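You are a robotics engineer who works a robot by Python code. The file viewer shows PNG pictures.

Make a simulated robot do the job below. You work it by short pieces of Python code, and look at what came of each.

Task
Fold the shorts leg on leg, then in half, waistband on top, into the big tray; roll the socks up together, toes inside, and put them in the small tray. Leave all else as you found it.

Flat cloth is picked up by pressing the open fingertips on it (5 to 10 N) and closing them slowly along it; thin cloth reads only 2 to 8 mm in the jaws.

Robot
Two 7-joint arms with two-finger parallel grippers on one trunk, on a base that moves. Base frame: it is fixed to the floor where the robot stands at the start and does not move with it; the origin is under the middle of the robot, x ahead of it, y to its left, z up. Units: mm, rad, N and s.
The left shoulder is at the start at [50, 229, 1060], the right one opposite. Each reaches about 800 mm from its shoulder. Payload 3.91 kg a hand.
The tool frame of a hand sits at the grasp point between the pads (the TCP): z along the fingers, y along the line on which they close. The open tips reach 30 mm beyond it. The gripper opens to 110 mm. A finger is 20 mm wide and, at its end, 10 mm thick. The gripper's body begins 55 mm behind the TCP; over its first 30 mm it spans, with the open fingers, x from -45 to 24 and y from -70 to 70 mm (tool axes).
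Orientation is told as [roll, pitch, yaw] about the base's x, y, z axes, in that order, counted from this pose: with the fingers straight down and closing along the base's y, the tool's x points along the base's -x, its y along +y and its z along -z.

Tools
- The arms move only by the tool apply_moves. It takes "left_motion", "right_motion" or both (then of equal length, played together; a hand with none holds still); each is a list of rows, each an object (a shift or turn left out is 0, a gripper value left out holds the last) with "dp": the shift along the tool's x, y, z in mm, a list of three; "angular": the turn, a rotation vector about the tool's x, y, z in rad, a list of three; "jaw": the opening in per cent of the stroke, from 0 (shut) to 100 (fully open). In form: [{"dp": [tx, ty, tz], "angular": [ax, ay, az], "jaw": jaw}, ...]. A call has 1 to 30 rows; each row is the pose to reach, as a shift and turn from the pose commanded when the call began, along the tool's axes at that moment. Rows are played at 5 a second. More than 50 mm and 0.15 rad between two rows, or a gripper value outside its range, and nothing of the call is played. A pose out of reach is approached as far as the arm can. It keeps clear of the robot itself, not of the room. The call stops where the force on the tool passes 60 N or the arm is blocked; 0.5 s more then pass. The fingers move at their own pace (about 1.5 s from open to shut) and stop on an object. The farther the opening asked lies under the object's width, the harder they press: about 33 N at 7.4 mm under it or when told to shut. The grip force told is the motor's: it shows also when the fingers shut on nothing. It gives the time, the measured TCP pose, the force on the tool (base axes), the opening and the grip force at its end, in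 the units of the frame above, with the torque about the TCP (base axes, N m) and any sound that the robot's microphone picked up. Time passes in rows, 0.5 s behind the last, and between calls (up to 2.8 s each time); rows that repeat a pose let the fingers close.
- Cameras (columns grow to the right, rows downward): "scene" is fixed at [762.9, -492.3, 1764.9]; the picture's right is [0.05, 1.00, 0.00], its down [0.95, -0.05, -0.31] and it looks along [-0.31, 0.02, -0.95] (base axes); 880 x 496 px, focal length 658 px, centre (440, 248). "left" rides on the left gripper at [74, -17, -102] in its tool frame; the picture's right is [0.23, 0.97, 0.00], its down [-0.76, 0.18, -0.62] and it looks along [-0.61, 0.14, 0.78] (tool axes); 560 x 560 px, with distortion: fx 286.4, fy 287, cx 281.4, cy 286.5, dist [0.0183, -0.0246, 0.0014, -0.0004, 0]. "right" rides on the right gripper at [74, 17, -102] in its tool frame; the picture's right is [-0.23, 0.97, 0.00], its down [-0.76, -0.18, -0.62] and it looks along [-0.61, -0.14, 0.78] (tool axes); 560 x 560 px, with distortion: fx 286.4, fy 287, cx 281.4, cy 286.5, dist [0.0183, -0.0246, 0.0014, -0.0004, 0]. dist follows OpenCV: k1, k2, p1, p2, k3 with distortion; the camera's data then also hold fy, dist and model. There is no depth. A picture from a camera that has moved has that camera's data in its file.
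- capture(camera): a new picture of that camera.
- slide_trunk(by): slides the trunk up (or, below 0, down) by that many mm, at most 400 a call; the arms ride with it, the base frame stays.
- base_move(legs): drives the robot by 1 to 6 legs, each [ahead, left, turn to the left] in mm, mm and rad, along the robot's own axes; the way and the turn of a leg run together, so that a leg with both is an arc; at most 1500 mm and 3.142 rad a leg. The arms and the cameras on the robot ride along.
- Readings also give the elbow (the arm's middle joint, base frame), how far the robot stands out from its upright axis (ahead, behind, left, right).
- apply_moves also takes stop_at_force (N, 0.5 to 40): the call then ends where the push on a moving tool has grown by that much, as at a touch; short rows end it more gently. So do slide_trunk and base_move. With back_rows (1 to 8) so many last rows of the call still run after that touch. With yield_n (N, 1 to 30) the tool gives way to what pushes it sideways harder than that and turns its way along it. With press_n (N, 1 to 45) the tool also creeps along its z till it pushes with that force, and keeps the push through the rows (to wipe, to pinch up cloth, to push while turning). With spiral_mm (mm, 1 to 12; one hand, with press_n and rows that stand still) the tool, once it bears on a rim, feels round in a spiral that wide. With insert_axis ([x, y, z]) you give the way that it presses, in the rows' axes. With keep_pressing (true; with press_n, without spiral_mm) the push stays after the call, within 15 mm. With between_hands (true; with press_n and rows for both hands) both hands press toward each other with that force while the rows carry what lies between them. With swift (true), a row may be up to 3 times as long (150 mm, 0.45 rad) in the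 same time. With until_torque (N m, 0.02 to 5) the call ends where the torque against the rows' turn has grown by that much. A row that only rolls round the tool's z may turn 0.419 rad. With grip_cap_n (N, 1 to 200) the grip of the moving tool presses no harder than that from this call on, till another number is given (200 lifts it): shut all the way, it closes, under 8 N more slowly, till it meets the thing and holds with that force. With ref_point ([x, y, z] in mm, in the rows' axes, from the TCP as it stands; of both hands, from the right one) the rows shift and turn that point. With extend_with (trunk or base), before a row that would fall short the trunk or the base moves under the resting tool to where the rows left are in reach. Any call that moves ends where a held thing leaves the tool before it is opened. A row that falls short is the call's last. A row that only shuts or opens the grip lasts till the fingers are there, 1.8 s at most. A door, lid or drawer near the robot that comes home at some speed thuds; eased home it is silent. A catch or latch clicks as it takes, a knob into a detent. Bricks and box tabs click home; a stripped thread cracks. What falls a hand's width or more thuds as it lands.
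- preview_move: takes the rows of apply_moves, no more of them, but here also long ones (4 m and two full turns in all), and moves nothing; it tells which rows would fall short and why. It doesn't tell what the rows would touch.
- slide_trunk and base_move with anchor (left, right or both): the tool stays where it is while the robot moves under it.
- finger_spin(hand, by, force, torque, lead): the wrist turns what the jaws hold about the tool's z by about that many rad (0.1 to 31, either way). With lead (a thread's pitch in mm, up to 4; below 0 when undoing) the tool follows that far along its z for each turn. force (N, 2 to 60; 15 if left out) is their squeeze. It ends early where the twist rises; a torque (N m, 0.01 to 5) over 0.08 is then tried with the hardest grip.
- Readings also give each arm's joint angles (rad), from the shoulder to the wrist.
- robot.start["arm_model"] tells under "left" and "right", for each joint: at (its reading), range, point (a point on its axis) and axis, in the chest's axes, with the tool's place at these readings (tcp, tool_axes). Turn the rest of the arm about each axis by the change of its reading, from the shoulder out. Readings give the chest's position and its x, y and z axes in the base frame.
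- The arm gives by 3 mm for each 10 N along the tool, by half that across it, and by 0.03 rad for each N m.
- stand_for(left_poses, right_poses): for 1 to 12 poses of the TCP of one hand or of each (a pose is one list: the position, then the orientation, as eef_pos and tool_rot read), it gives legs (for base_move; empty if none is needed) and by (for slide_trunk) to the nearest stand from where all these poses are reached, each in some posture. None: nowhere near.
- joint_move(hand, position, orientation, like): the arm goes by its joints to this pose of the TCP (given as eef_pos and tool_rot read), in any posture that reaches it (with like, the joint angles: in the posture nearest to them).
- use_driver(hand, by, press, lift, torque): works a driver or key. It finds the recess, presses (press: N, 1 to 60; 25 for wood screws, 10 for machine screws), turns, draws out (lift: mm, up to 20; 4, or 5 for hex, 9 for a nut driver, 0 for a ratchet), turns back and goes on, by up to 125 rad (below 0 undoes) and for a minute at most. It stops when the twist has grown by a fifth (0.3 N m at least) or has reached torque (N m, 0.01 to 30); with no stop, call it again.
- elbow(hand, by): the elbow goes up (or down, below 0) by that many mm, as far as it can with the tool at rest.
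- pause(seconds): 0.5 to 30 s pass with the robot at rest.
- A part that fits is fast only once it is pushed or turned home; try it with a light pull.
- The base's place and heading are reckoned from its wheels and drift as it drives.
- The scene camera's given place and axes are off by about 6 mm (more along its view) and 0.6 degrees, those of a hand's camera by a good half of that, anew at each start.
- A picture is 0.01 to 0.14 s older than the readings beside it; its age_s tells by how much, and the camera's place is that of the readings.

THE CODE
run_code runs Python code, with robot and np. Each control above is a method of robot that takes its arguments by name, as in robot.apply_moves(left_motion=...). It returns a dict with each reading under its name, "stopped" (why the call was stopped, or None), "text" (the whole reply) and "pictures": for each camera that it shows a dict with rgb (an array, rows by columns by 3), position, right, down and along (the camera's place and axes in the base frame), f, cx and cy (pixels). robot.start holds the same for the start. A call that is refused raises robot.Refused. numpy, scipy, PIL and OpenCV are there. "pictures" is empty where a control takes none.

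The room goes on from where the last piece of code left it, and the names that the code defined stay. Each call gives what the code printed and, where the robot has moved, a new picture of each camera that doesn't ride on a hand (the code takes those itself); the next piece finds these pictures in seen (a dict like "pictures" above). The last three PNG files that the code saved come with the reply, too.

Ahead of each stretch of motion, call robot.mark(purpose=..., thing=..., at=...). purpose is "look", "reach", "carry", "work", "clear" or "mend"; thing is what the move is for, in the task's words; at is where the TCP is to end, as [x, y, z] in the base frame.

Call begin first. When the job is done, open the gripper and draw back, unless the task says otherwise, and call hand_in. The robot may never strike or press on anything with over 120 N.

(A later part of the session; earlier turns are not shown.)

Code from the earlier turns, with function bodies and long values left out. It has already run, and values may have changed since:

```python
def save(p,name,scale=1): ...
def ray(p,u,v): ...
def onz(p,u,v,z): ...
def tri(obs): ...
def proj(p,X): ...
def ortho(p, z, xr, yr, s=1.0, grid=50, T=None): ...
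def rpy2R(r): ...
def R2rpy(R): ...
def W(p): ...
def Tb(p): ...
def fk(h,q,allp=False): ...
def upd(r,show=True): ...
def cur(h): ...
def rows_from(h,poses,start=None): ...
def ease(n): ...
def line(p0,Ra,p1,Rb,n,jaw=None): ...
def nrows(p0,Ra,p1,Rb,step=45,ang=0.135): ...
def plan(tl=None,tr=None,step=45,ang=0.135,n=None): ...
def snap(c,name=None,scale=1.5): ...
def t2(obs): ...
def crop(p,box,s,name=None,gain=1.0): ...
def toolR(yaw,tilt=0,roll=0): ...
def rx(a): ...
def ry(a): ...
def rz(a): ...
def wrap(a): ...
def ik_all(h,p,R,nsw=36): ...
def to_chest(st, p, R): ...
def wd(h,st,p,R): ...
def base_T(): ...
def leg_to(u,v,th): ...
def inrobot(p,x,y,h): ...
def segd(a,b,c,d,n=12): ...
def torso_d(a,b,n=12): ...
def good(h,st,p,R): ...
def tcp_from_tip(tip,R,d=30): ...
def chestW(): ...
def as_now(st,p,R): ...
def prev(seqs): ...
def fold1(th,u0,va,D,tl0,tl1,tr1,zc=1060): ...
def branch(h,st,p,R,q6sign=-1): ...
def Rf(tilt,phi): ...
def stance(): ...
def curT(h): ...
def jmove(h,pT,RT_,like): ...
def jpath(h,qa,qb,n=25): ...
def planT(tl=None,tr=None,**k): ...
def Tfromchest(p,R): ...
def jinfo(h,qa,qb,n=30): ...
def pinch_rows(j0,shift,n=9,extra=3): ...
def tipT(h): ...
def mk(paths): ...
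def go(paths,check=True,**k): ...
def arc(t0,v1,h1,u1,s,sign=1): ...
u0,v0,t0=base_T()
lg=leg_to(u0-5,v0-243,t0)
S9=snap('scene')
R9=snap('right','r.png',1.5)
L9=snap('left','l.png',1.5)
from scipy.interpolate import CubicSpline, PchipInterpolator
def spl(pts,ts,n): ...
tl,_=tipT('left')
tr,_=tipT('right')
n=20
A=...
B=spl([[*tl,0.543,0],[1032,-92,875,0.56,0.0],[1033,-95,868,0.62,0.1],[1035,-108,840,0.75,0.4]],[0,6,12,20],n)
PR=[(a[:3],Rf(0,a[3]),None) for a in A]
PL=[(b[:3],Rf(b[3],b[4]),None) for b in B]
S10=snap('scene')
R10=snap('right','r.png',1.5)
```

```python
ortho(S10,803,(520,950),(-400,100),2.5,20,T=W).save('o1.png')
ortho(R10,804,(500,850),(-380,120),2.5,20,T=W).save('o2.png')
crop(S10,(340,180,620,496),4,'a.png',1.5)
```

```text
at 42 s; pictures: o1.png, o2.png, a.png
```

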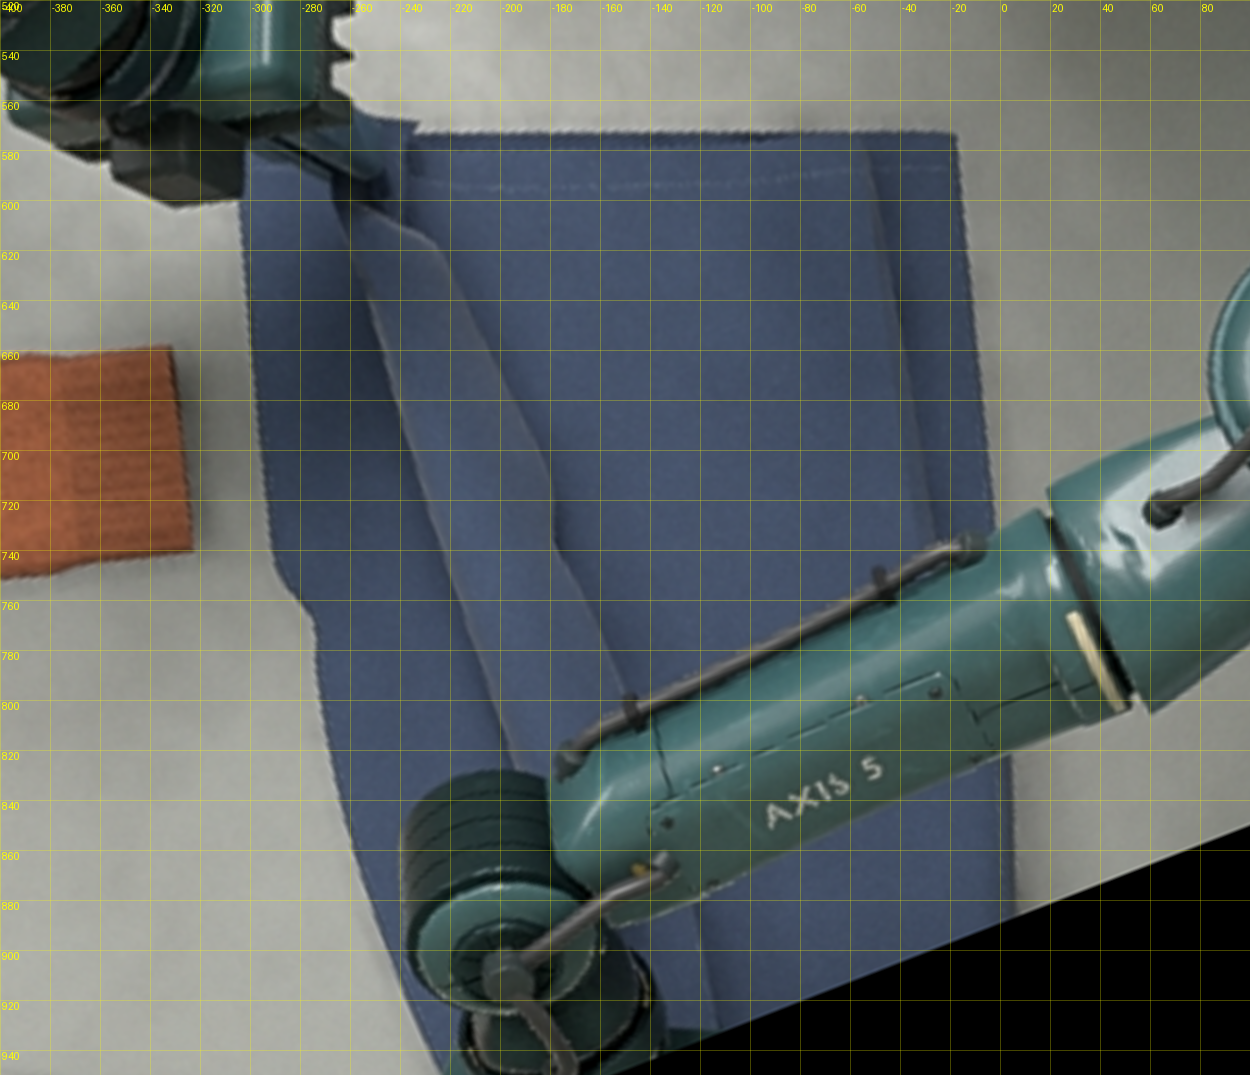

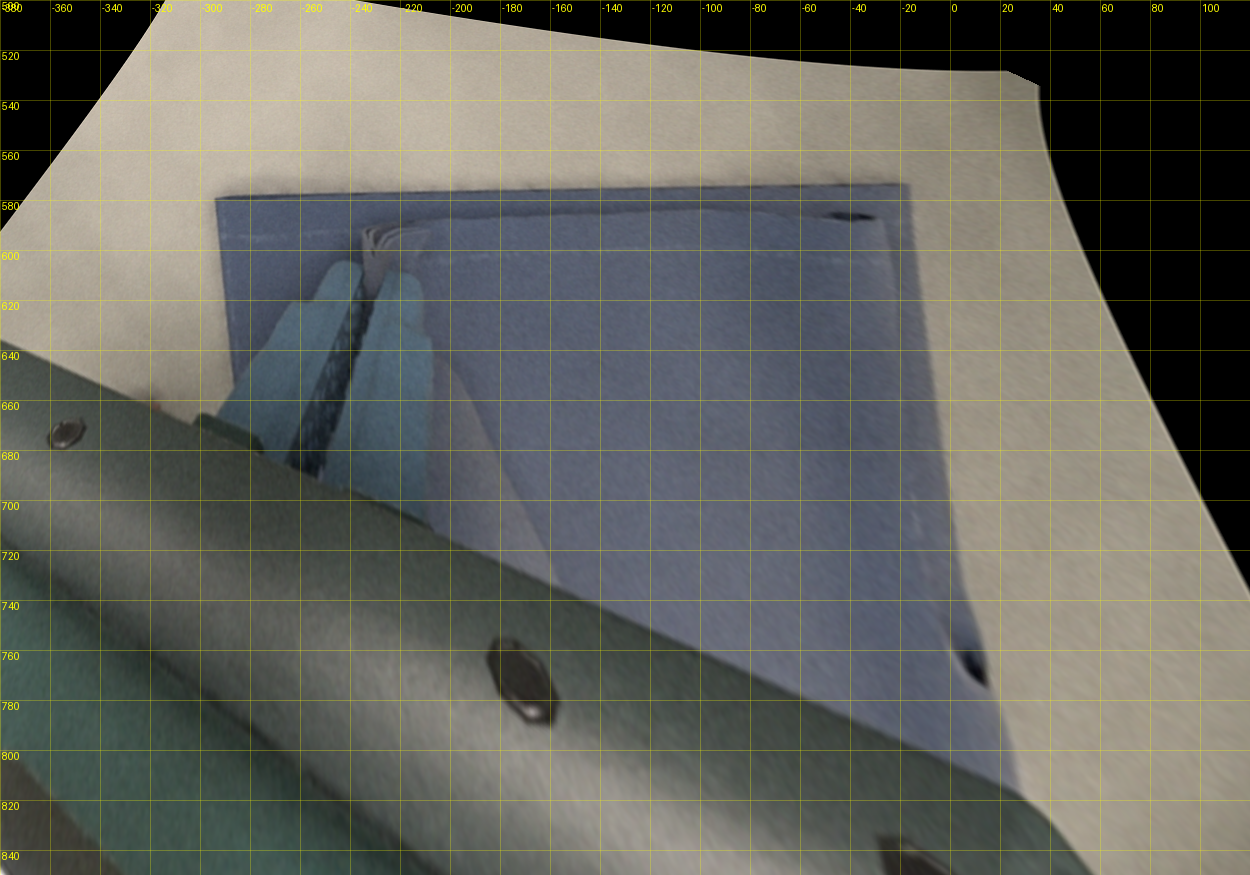

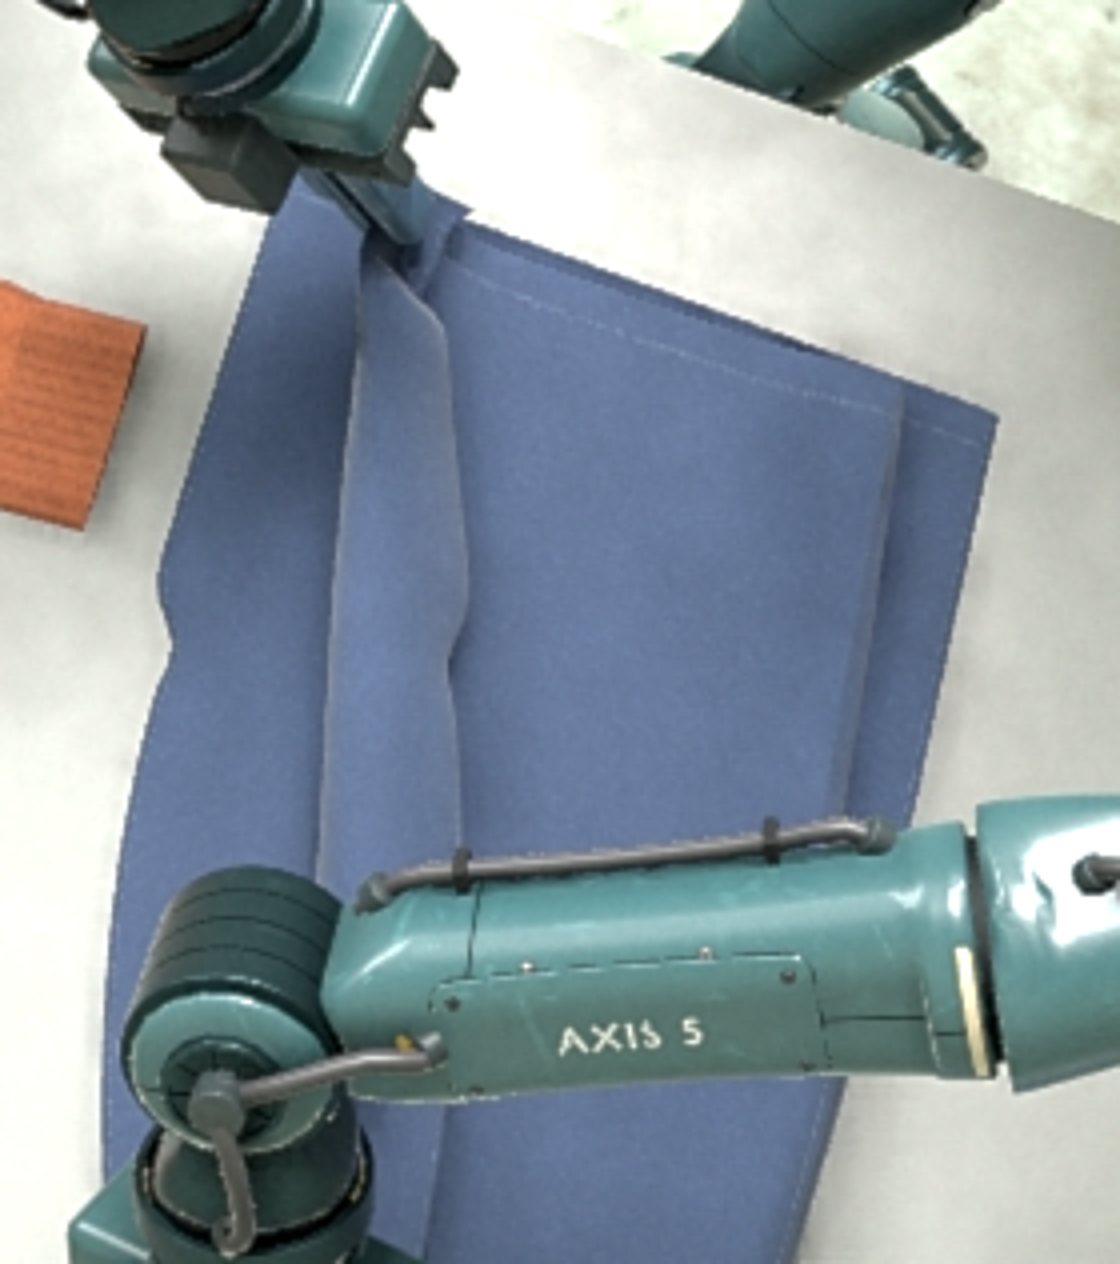

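```python
ims=[snap('right')['rgb'].astype(float) for _ in range(6)]
Ravg=dict(R10);Ravg['rgb']=np.mean(ims,0).astype(np.uint8)
crop(Ravg,(400,60,540,300),6,'a.png',1.8)
crop(R9,(230,70,420,300),6,'b.png',1.8)
```

```text
at 42 s; pictures: a.png, b.png
```

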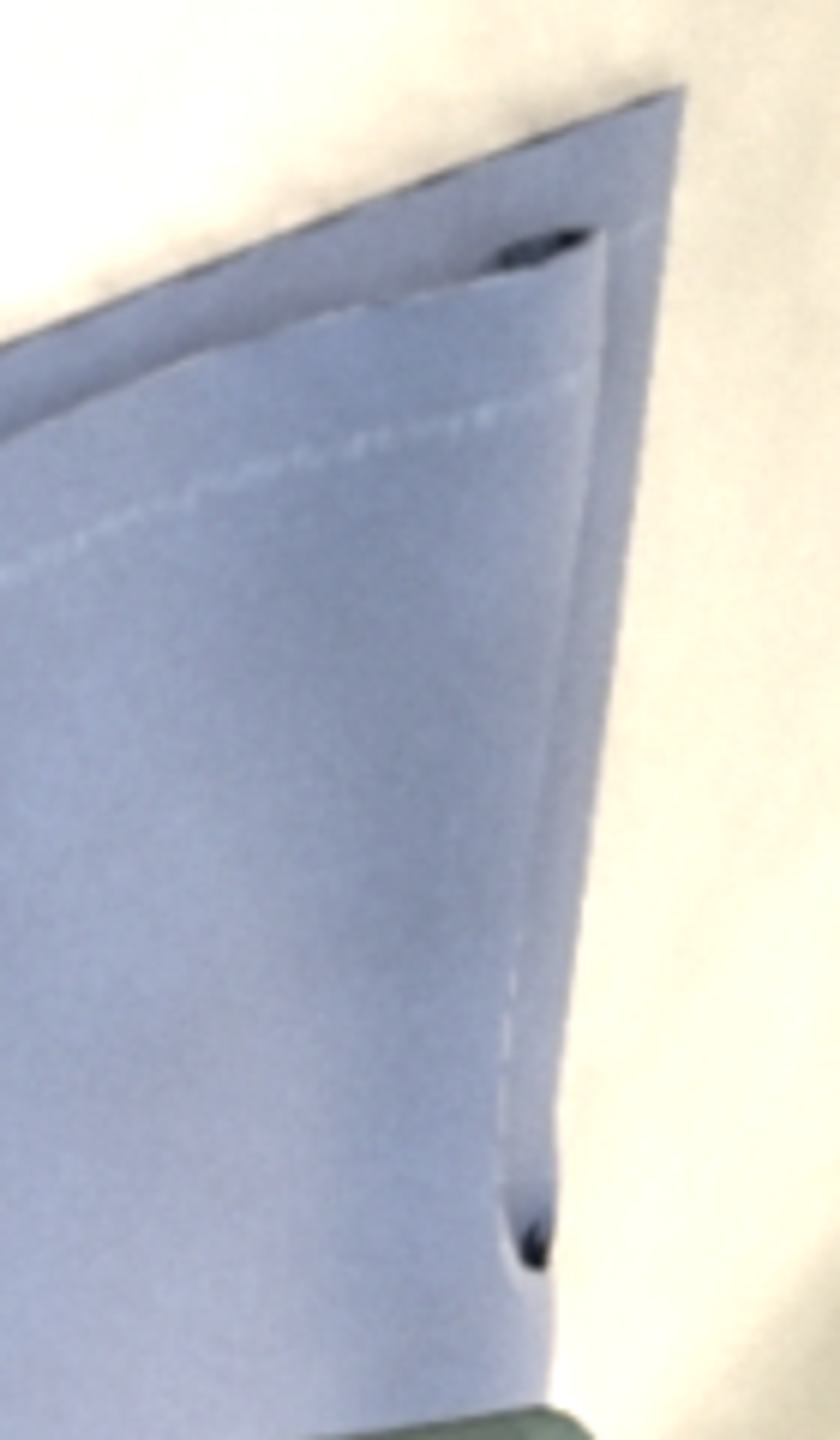

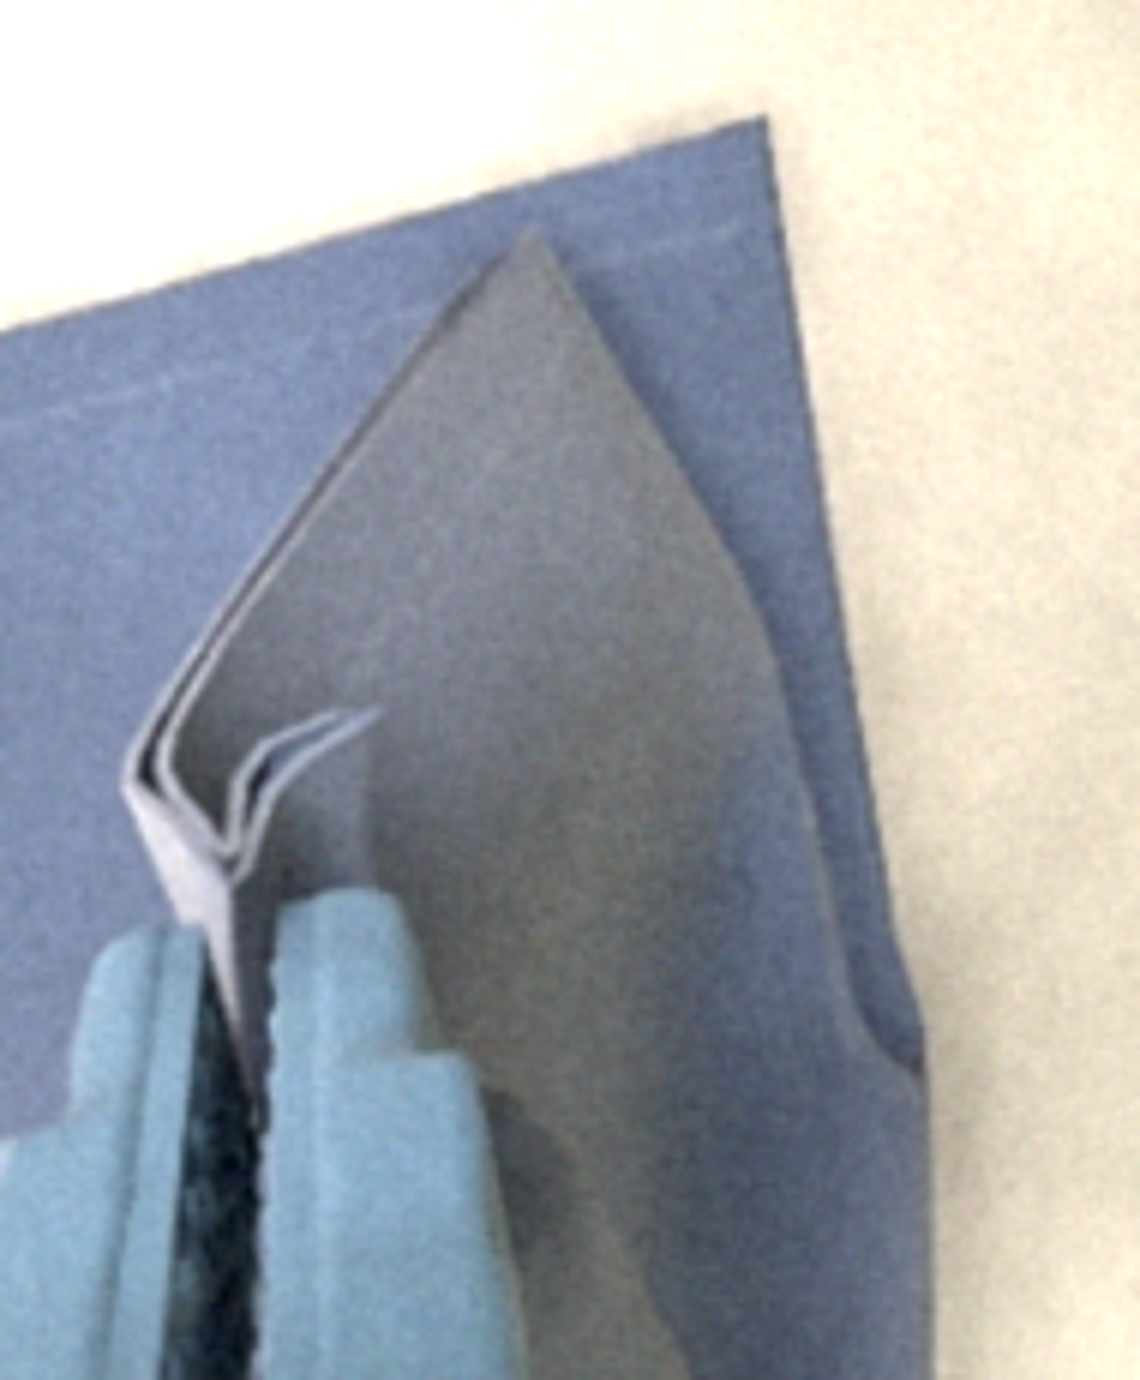

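```python
tl,Rl_=tipT('left');tr,Rr_=tipT('right')
n=11
A=spl([[*tr,0.45],[*(tr+[0,-4,-4]),0.45],[*(tr+[0,-25,25]),0.4],[620,-290,960,0.15]],[0,3,6,11],n)
B=spl([[*tl,0.75,0.4],[*(tl+[0,-4,-2]),0.75,0.4],[*(tl+[-15,-15,25]),0.7,0.35],[930,-80,990,0.25,0.0]],[0,3,6,11],n)
jw=[30,55,60,60,60,60,60,60,60,60,60]
PR=[(a[:3],Rf(0,a[3]),j) for a,j in zip(A,jw)];PL=[(b[:3],Rf(b[3],b[4]),j) for b,j in zip(B,jw)]
robot.mark(purpose='clear',thing='shorts',at=W([620,-295,990]).tolist())
r=go({'left':PL,'right':PR})
S11=snap('scene');R11=snap('right','r.png',1.5);L11=snap('left','l.png',1.5)
```

```text
Traceback (most recent call last):
  File "code34", line 9, in <module>
    r=go({'left':PL,'right':PR})
  File "code28", line 12, in go
    return upd(robot.apply_moves(**m,**k))
               ~~~~~~~~~~~~~~~~~^^^^^^^^^
Refused: row 11 steps farther than a row can; nothing moved
at 42 s; pictures: scene
```

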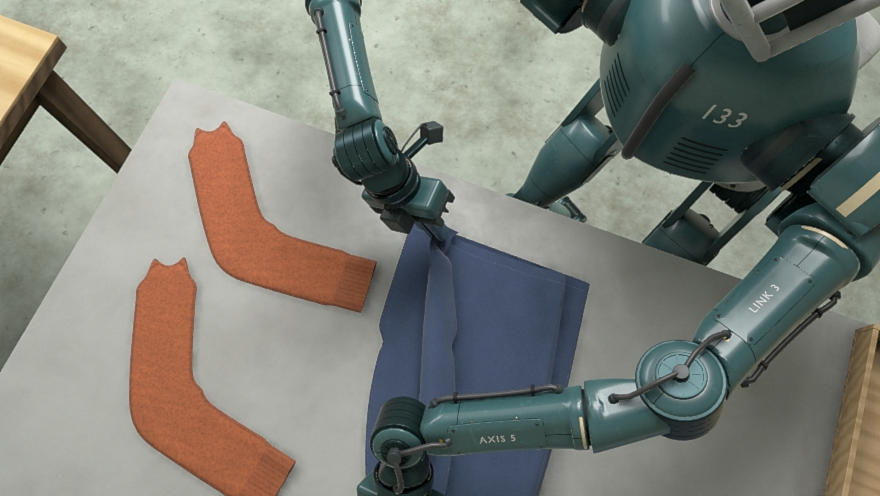

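```python
from scipy.interpolate import CubicHermiteSpline
def spl(pts,ts,n=None):
    pts=np.array(pts,float);d=PchipInterpolator(ts,pts).derivative()(ts);d[0]*=0.5;d[-1]*=0.15
    n=n or int(round(ts[-1]-ts[0]))
    return CubicHermiteSpline(ts,pts,d)(np.linspace(ts[0],ts[-1],n+1)[1:])
n=14
A=spl([[*tr,0.45],[*(tr+[0,-4,-4]),0.45],[*(tr+[0,-25,25]),0.4],[690,-300,960,0.0]],[0,3,6,14])
B=spl([[*tl,0.75,0.4],[*(tl+[0,-4,-2]),0.75,0.4],[*(tl+[-15,-15,25]),0.7,0.35],[840,10,980,0.1,0.0]],[0,3,6,14])
jw=[30,55]+[60]*12
PR=[(a[:3],Rf(0,a[3]),j) for a,j in zip(A,jw)];PL=[(b[:3],Rf(b[3],b[4]),j) for b,j in zip(B,jw)]
r=go({'left':PL,'right':PR})
S11=snap('scene');R11=snap('right','r.png',1.5);L11=snap('left','l.png',1.5)
```

```text
t 45.3 stopped None
  left T [ 837.1   10.9 1009.7] rpyT [-0.002 -0.103 -0.005] F [ 0.4 -0.  -0.2] w 65.8 g 0.1 q [1.866, 0.777, -1.532, 1.688, 1.709, -1.766, 1.377] elbT [ 750.  296. 1130.]
  right T [ 690.7 -300.6  989.5] rpyT [ 0.003  0.003 -0.005] F [-0.3  0.2  0.1] w 66.3 g 0.0 q [1.881, 0.538, -1.637, 1.541, 1.84, -1.674, 0.553] elbT [ 427. -440. 1144.]
  chestT [ 311.1   31.5 1060.6] base [298.1, -99.1, -0.887] out [540.0, 300.0, 500.0, 430.0]
at 45 s; pictures: scene, r.png, l.png
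```

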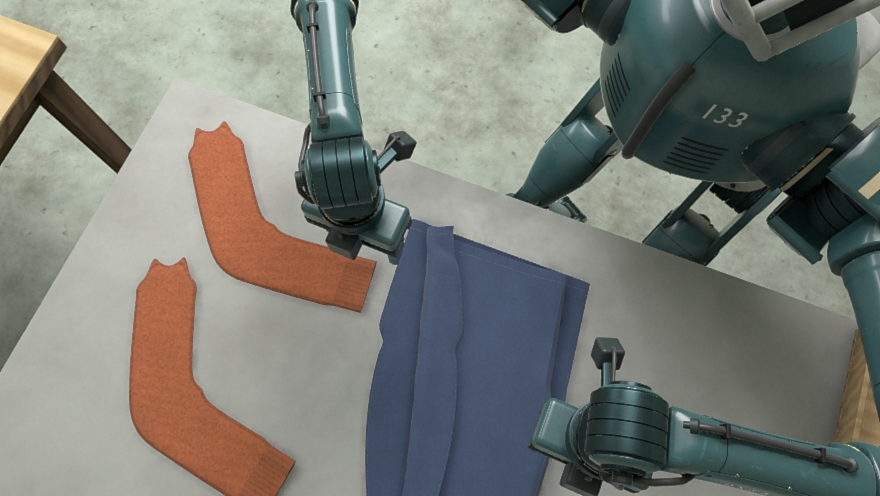

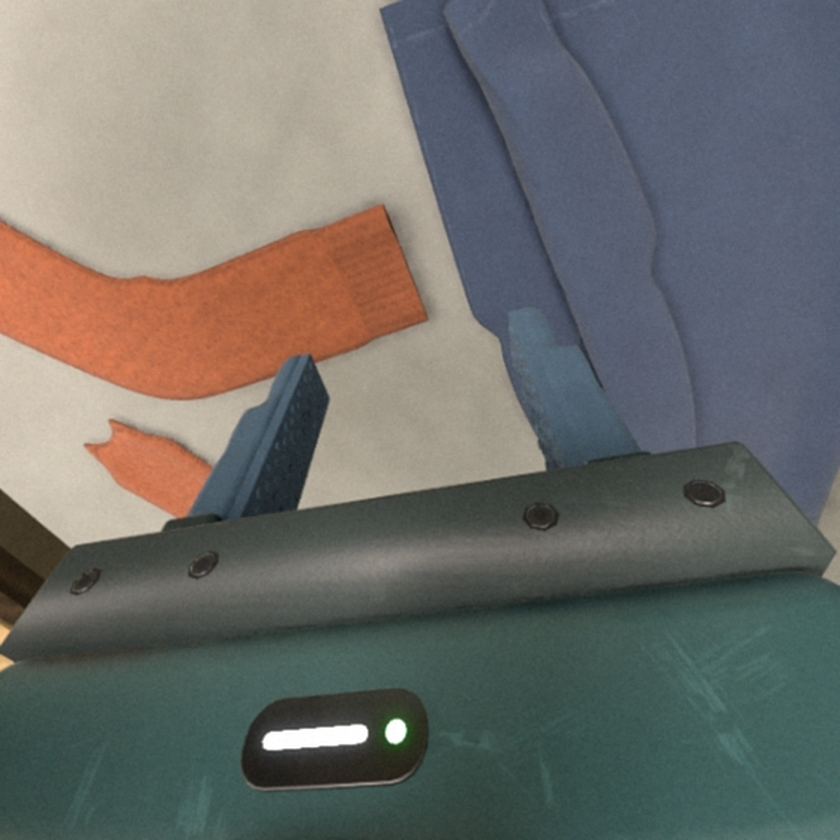

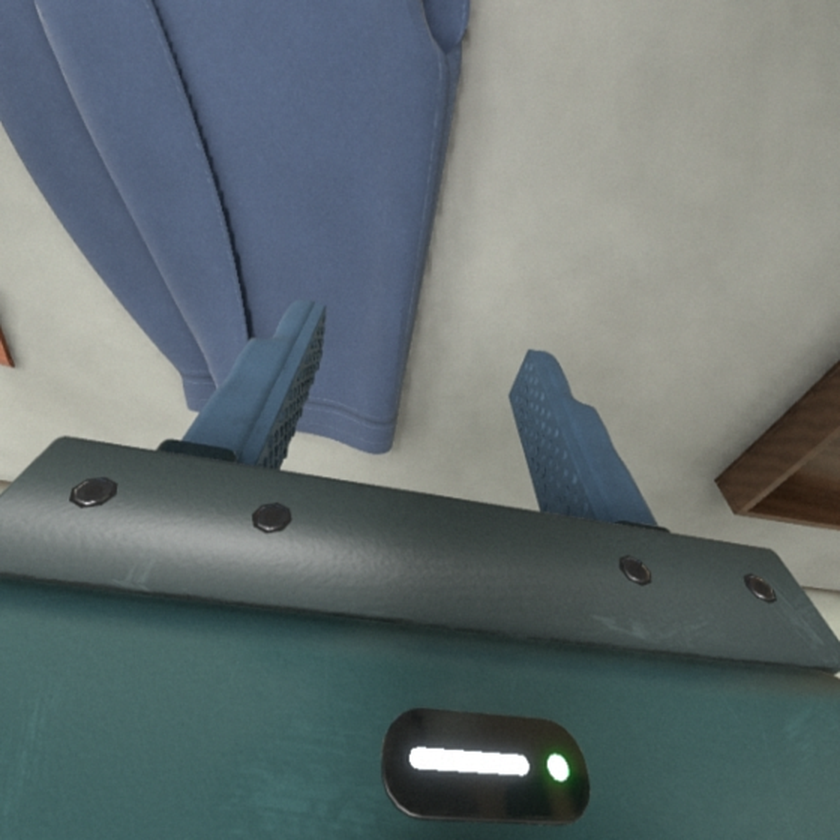

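```python
ortho(S11,808,(520,950),(-400,100),2.5,20,T=W).save('o1.png')
ortho(L11,810,(700,1130),(-400,100),2.5,20,T=W).save('o2.png')
ortho(R11,810,(520,950),(-400,100),2.5,20,T=W).save('o3.png')
```

```text
at 45 s; pictures: o1.png, o2.png, o3.png
```

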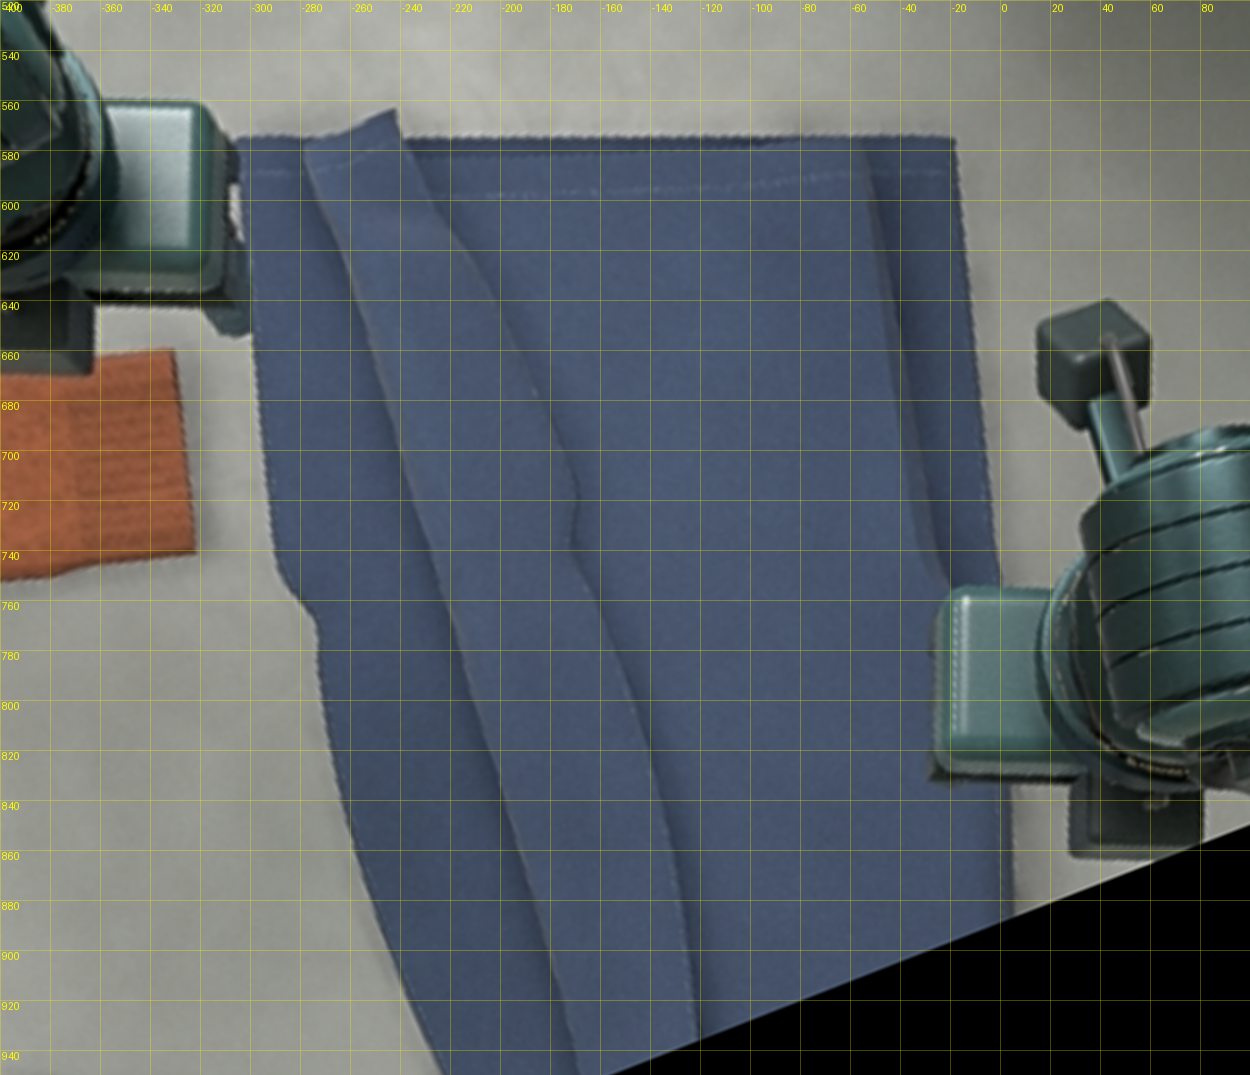

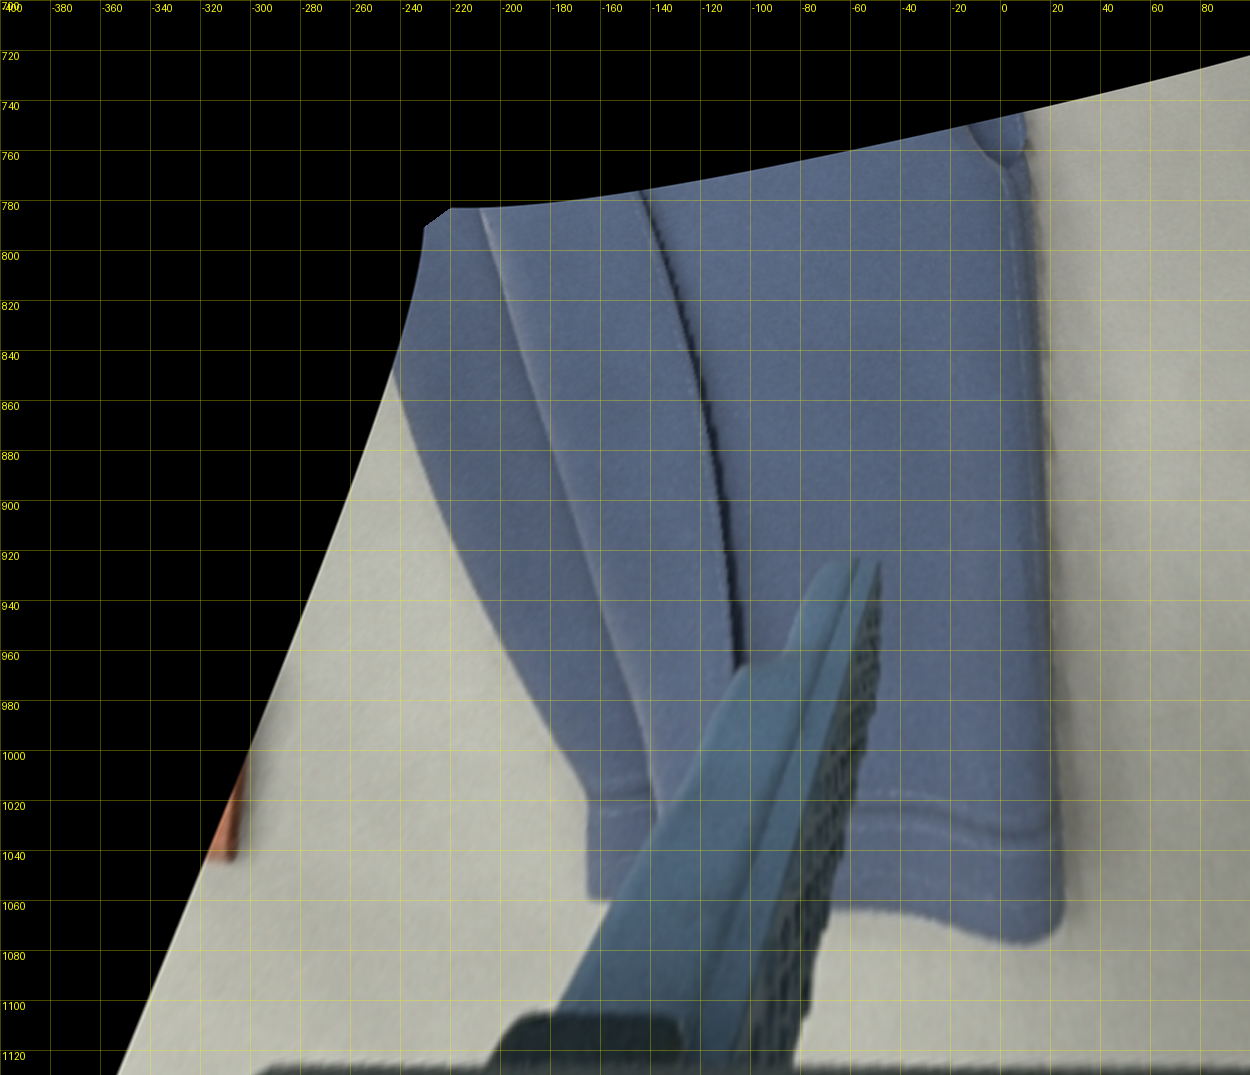

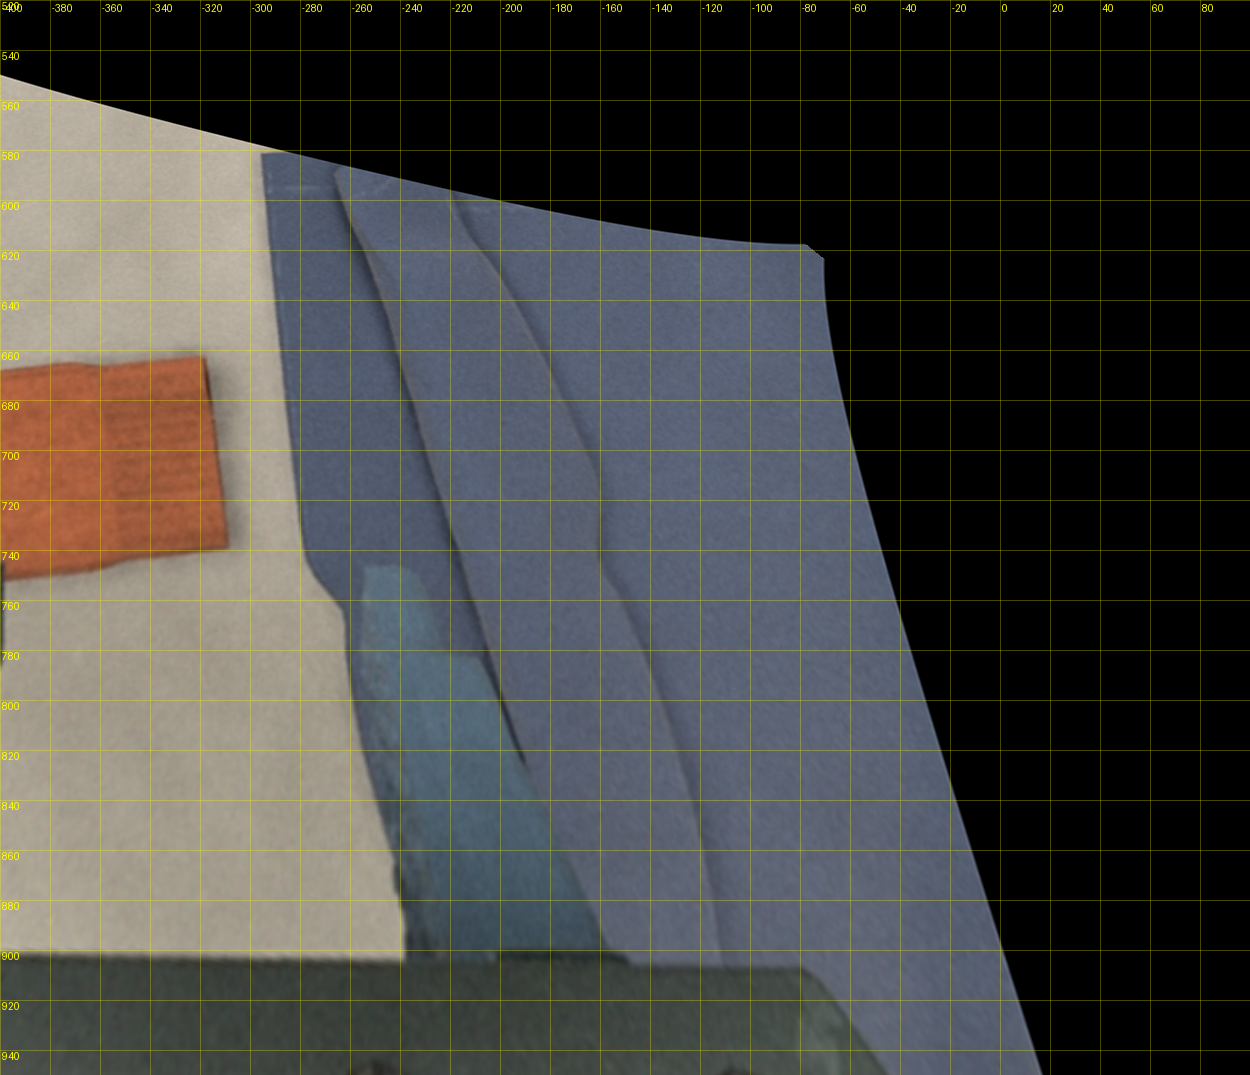

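```python
u0,v0,t0=base_T()
robot.mark(purpose='mend',thing='shorts: smooth out the folded-back side seam',at=W([900,-80,837]).tolist())
r=upd(robot.base_move(legs=[leg_to(u0,v0-140,t0)]),False);print(r['stopped'],base_T())
YW=np.radians(-73);RS=toolR(YW,0);NV=np.array([np.cos(YW),np.sin(YW),0])
a0=np.array([895,-78,818.]);b0=np.array([660,-143,818.])
def lineT(h,tip,R,n,jaw=None):
    t0_,R0_=tipT(h);return line(t0_,R0_,np.asarray(tip,float),R,n,jaw)
n=14
PL=lineT('left',a0+[0,0,25],RS,n,100);PR=lineT('right',b0+[0,0,25],RS,n,100)
r=go({'left':PL,'right':PR})
S12=snap('scene');R12=snap('right','r.png',1.5);L12=snap('left','l.png',1.5)
```

```text
None (np.float64(309.1155662126997), np.float64(-111.13116900762827), np.float64(-0.46414963519210684))
t 50.4 stopped None
  left T [894.5 -78.7 872.2] rpyT [ 0.004 -0.003 -1.276] F [-0.3 -0.3  0.2] w 110.0 g 0.1 q [1.606, 0.887, -1.616, 1.557, 1.592, -1.55, -0.147] elbT [ 748.  184. 1067.]
  right T [ 659.8 -143.1  872.8] rpyT [ 0.    -0.002 -1.274] F [0.4 0.2 0.4] w 110.0 g 0.1 q [1.812, -0.134, -1.772, 1.618, 1.803, -1.335, 2.515] elbT [ 547. -413. 1129.]
  chestT [ 310.6 -108.6 1060.4] base [235.5, -229.2, -0.89] out [570.0, 300.0, 520.0, 300.0]
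at 50 s; pictures: scene, r.png, l.png
```

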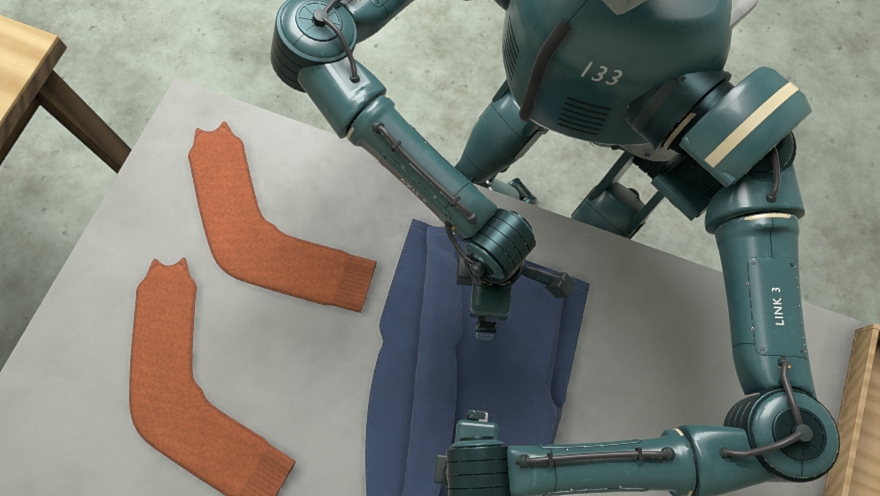

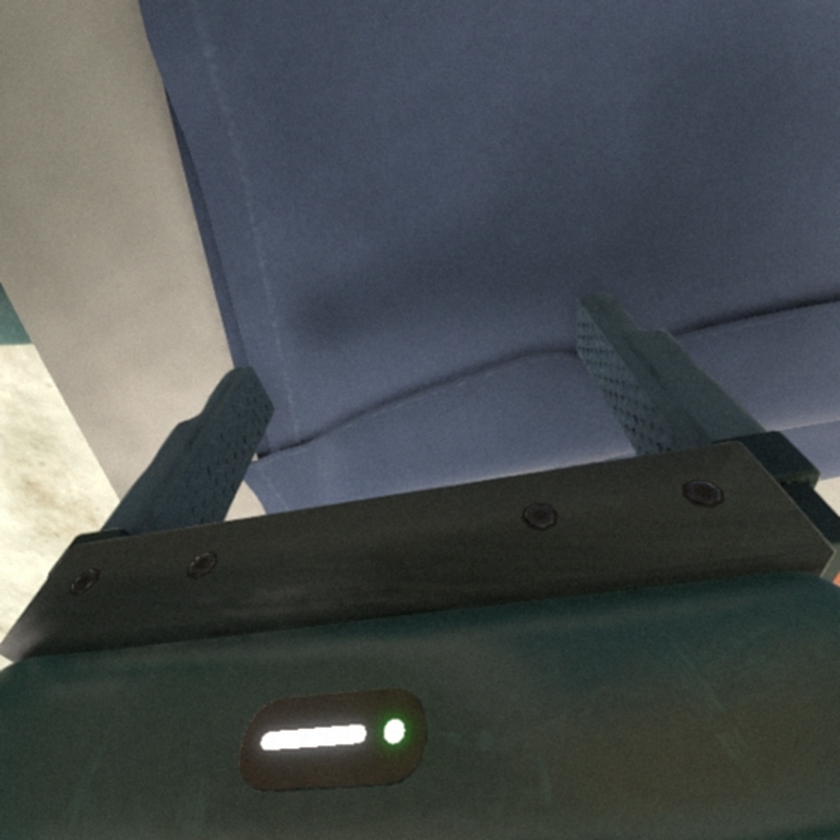

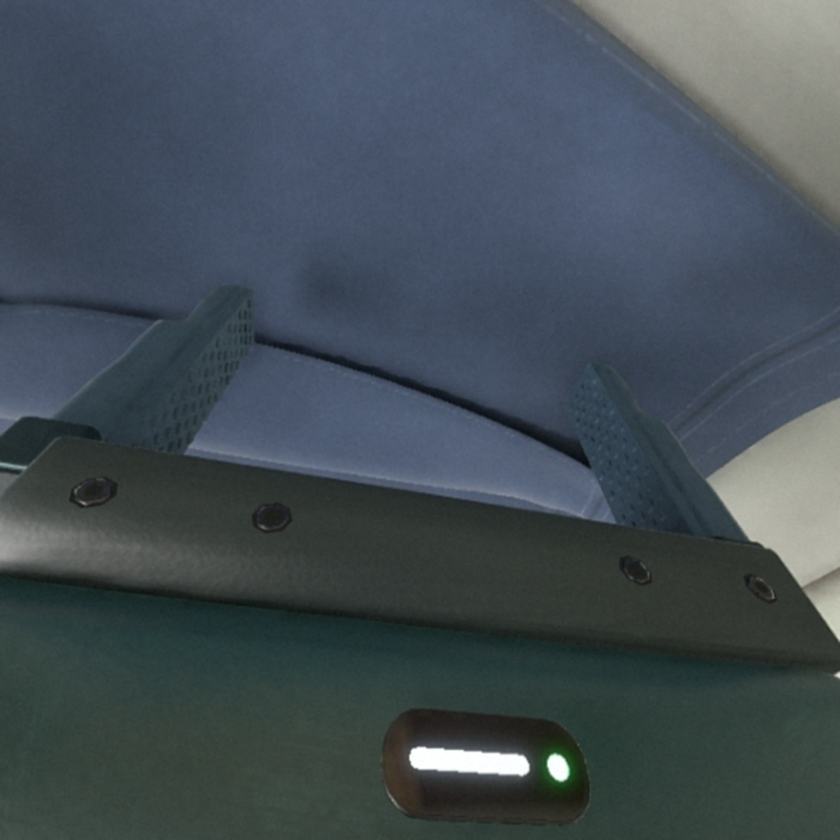

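```python
r=go({'left':lineT('left',[897,-84,812],RS,3),'right':lineT('right',[662,-149,812],RS,3)})
hold=[{'dp':[0,0,0]}]*7
r=upd(robot.apply_moves(left_motion=hold,right_motion=hold,press_n=3))
print(r['left_wrist_torque'],r['right_wrist_torque'])
R13=snap('right','r.png',1.5);L13=snap('left','l.png',1.5)
```

```text
t 51.4 stopped None
  left T [897.3 -84.  842.5] rpyT [-0.007  0.006 -1.272] F [-0.2  0.  -0.2] w 110.0 g 0.1 q [1.552, 0.859, -1.628, 1.518, 1.567, -1.503, -0.154] elbT [ 751.  176. 1055.]
  right T [ 662.7 -149.6  841.8] rpyT [ 0.    -0.002 -1.27 ] F [0.6 0.5 0.2] w 110.0 g 0.1 q [1.772, -0.134, -1.836, 1.616, 1.763, -1.278, 2.505] elbT [ 550. -415. 1115.]
  chestT [ 310.6 -108.5 1059.9] base [235.5, -229.2, -0.89] out [570.0, 300.0, 510.0, 300.0]
t 53.0 stopped None
  left T [897.2 -84.2 838. ] rpyT [-0.004  0.003 -1.272] F [-0.6  0.2  3.3] w 110.0 g 0.1 q [1.541, 0.857, -1.63, 1.518, 1.559, -1.494, -0.15] elbT [ 750.  176. 1053.]
  right T [ 662.  -149.3  835.6] rpyT [ 0.    -0.002 -1.27 ] F [ 0.7 -0.1  1.4] w 110.0 g 0.0 q [1.759, -0.138, -1.847, 1.614, 1.752, -1.269, 2.51] elbT [ 550. -414. 1112.]
  chestT [ 310.2 -108.5 1060. ] base [235.5, -229.2, -0.89] out [570.0, 300.0, 510.0, 300.0]
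[0.02, -0.15, 0.01] [-0.04, 0.05, 0.01]
at 53 s; pictures: scene, r.png, l.png
```

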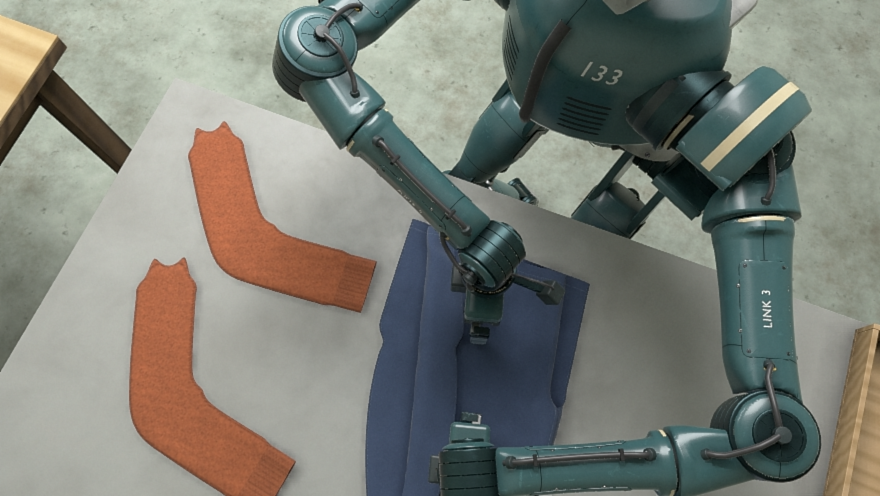

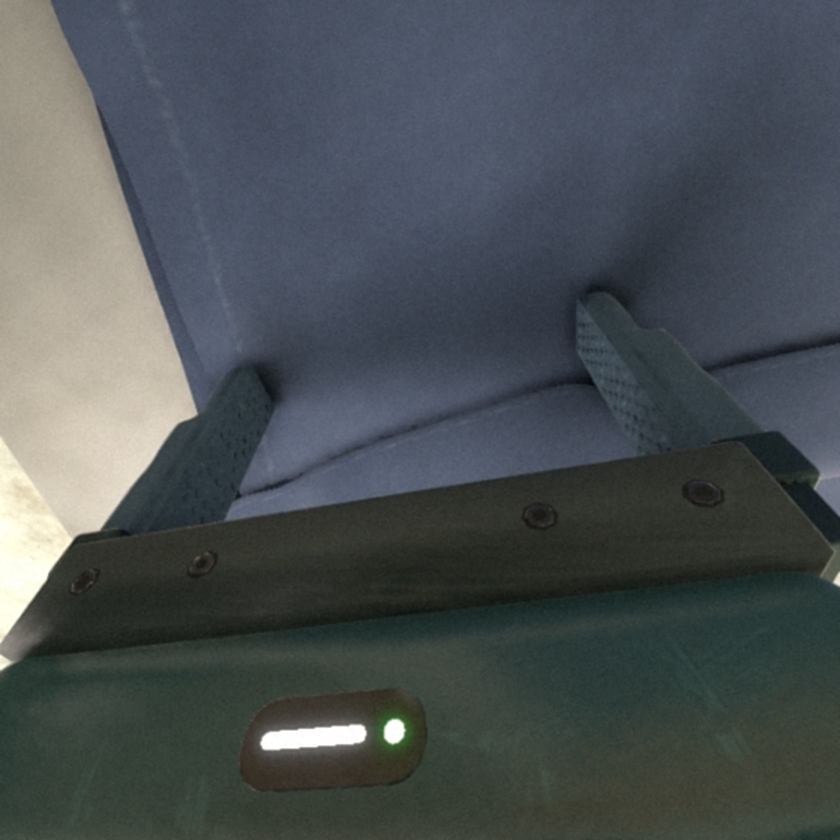

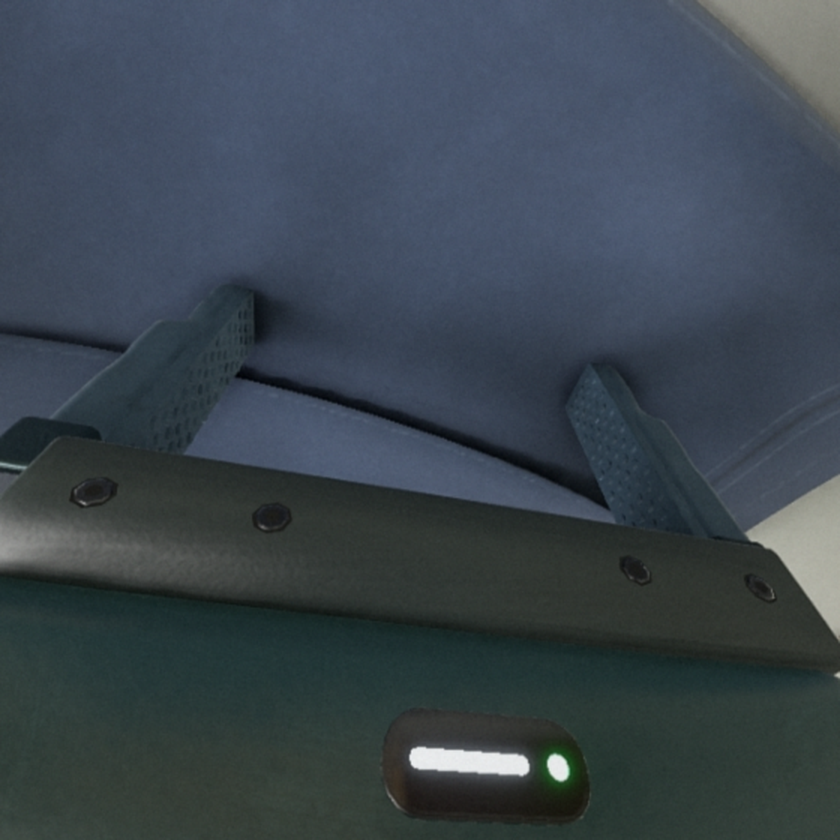

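```python
def skim(d,n,up): return [{'dp':[-d*max(0,(i)/(n-1)),0,-up]} for i in range(n)]
r=upd(robot.apply_moves(left_motion=skim(80,9,3.0),right_motion=skim(80,9,2.4)))
S14=snap('scene');R14=snap('right','r.png',1.5);L14=snap('left','l.png',1.5)
```

```text
t 55.3 stopped None
  left T [ 920.6 -160.1  839.6] rpyT [-0.007  0.005 -1.272] F [0.  0.7 0.5] w 110.0 g 0.0 q [1.529, 0.593, -1.602, 1.225, 1.562, -1.515, -0.18] elbT [ 767.   95. 1048.]
  right T [ 685.4 -226.   837.4] rpyT [ 0.    0.   -1.27] F [0.2 0.7 0.7] w 110.0 g 0.1 q [1.749, 0.052, -1.862, 1.634, 1.738, -1.283, 2.34] elbT [ 529. -469. 1110.]
  chestT [ 310.5 -108.4 1059.9] base [235.5, -229.2, -0.89] out [630.0, 300.0, 450.0, 300.0]
at 55 s; pictures: scene, r.png, l.png
```

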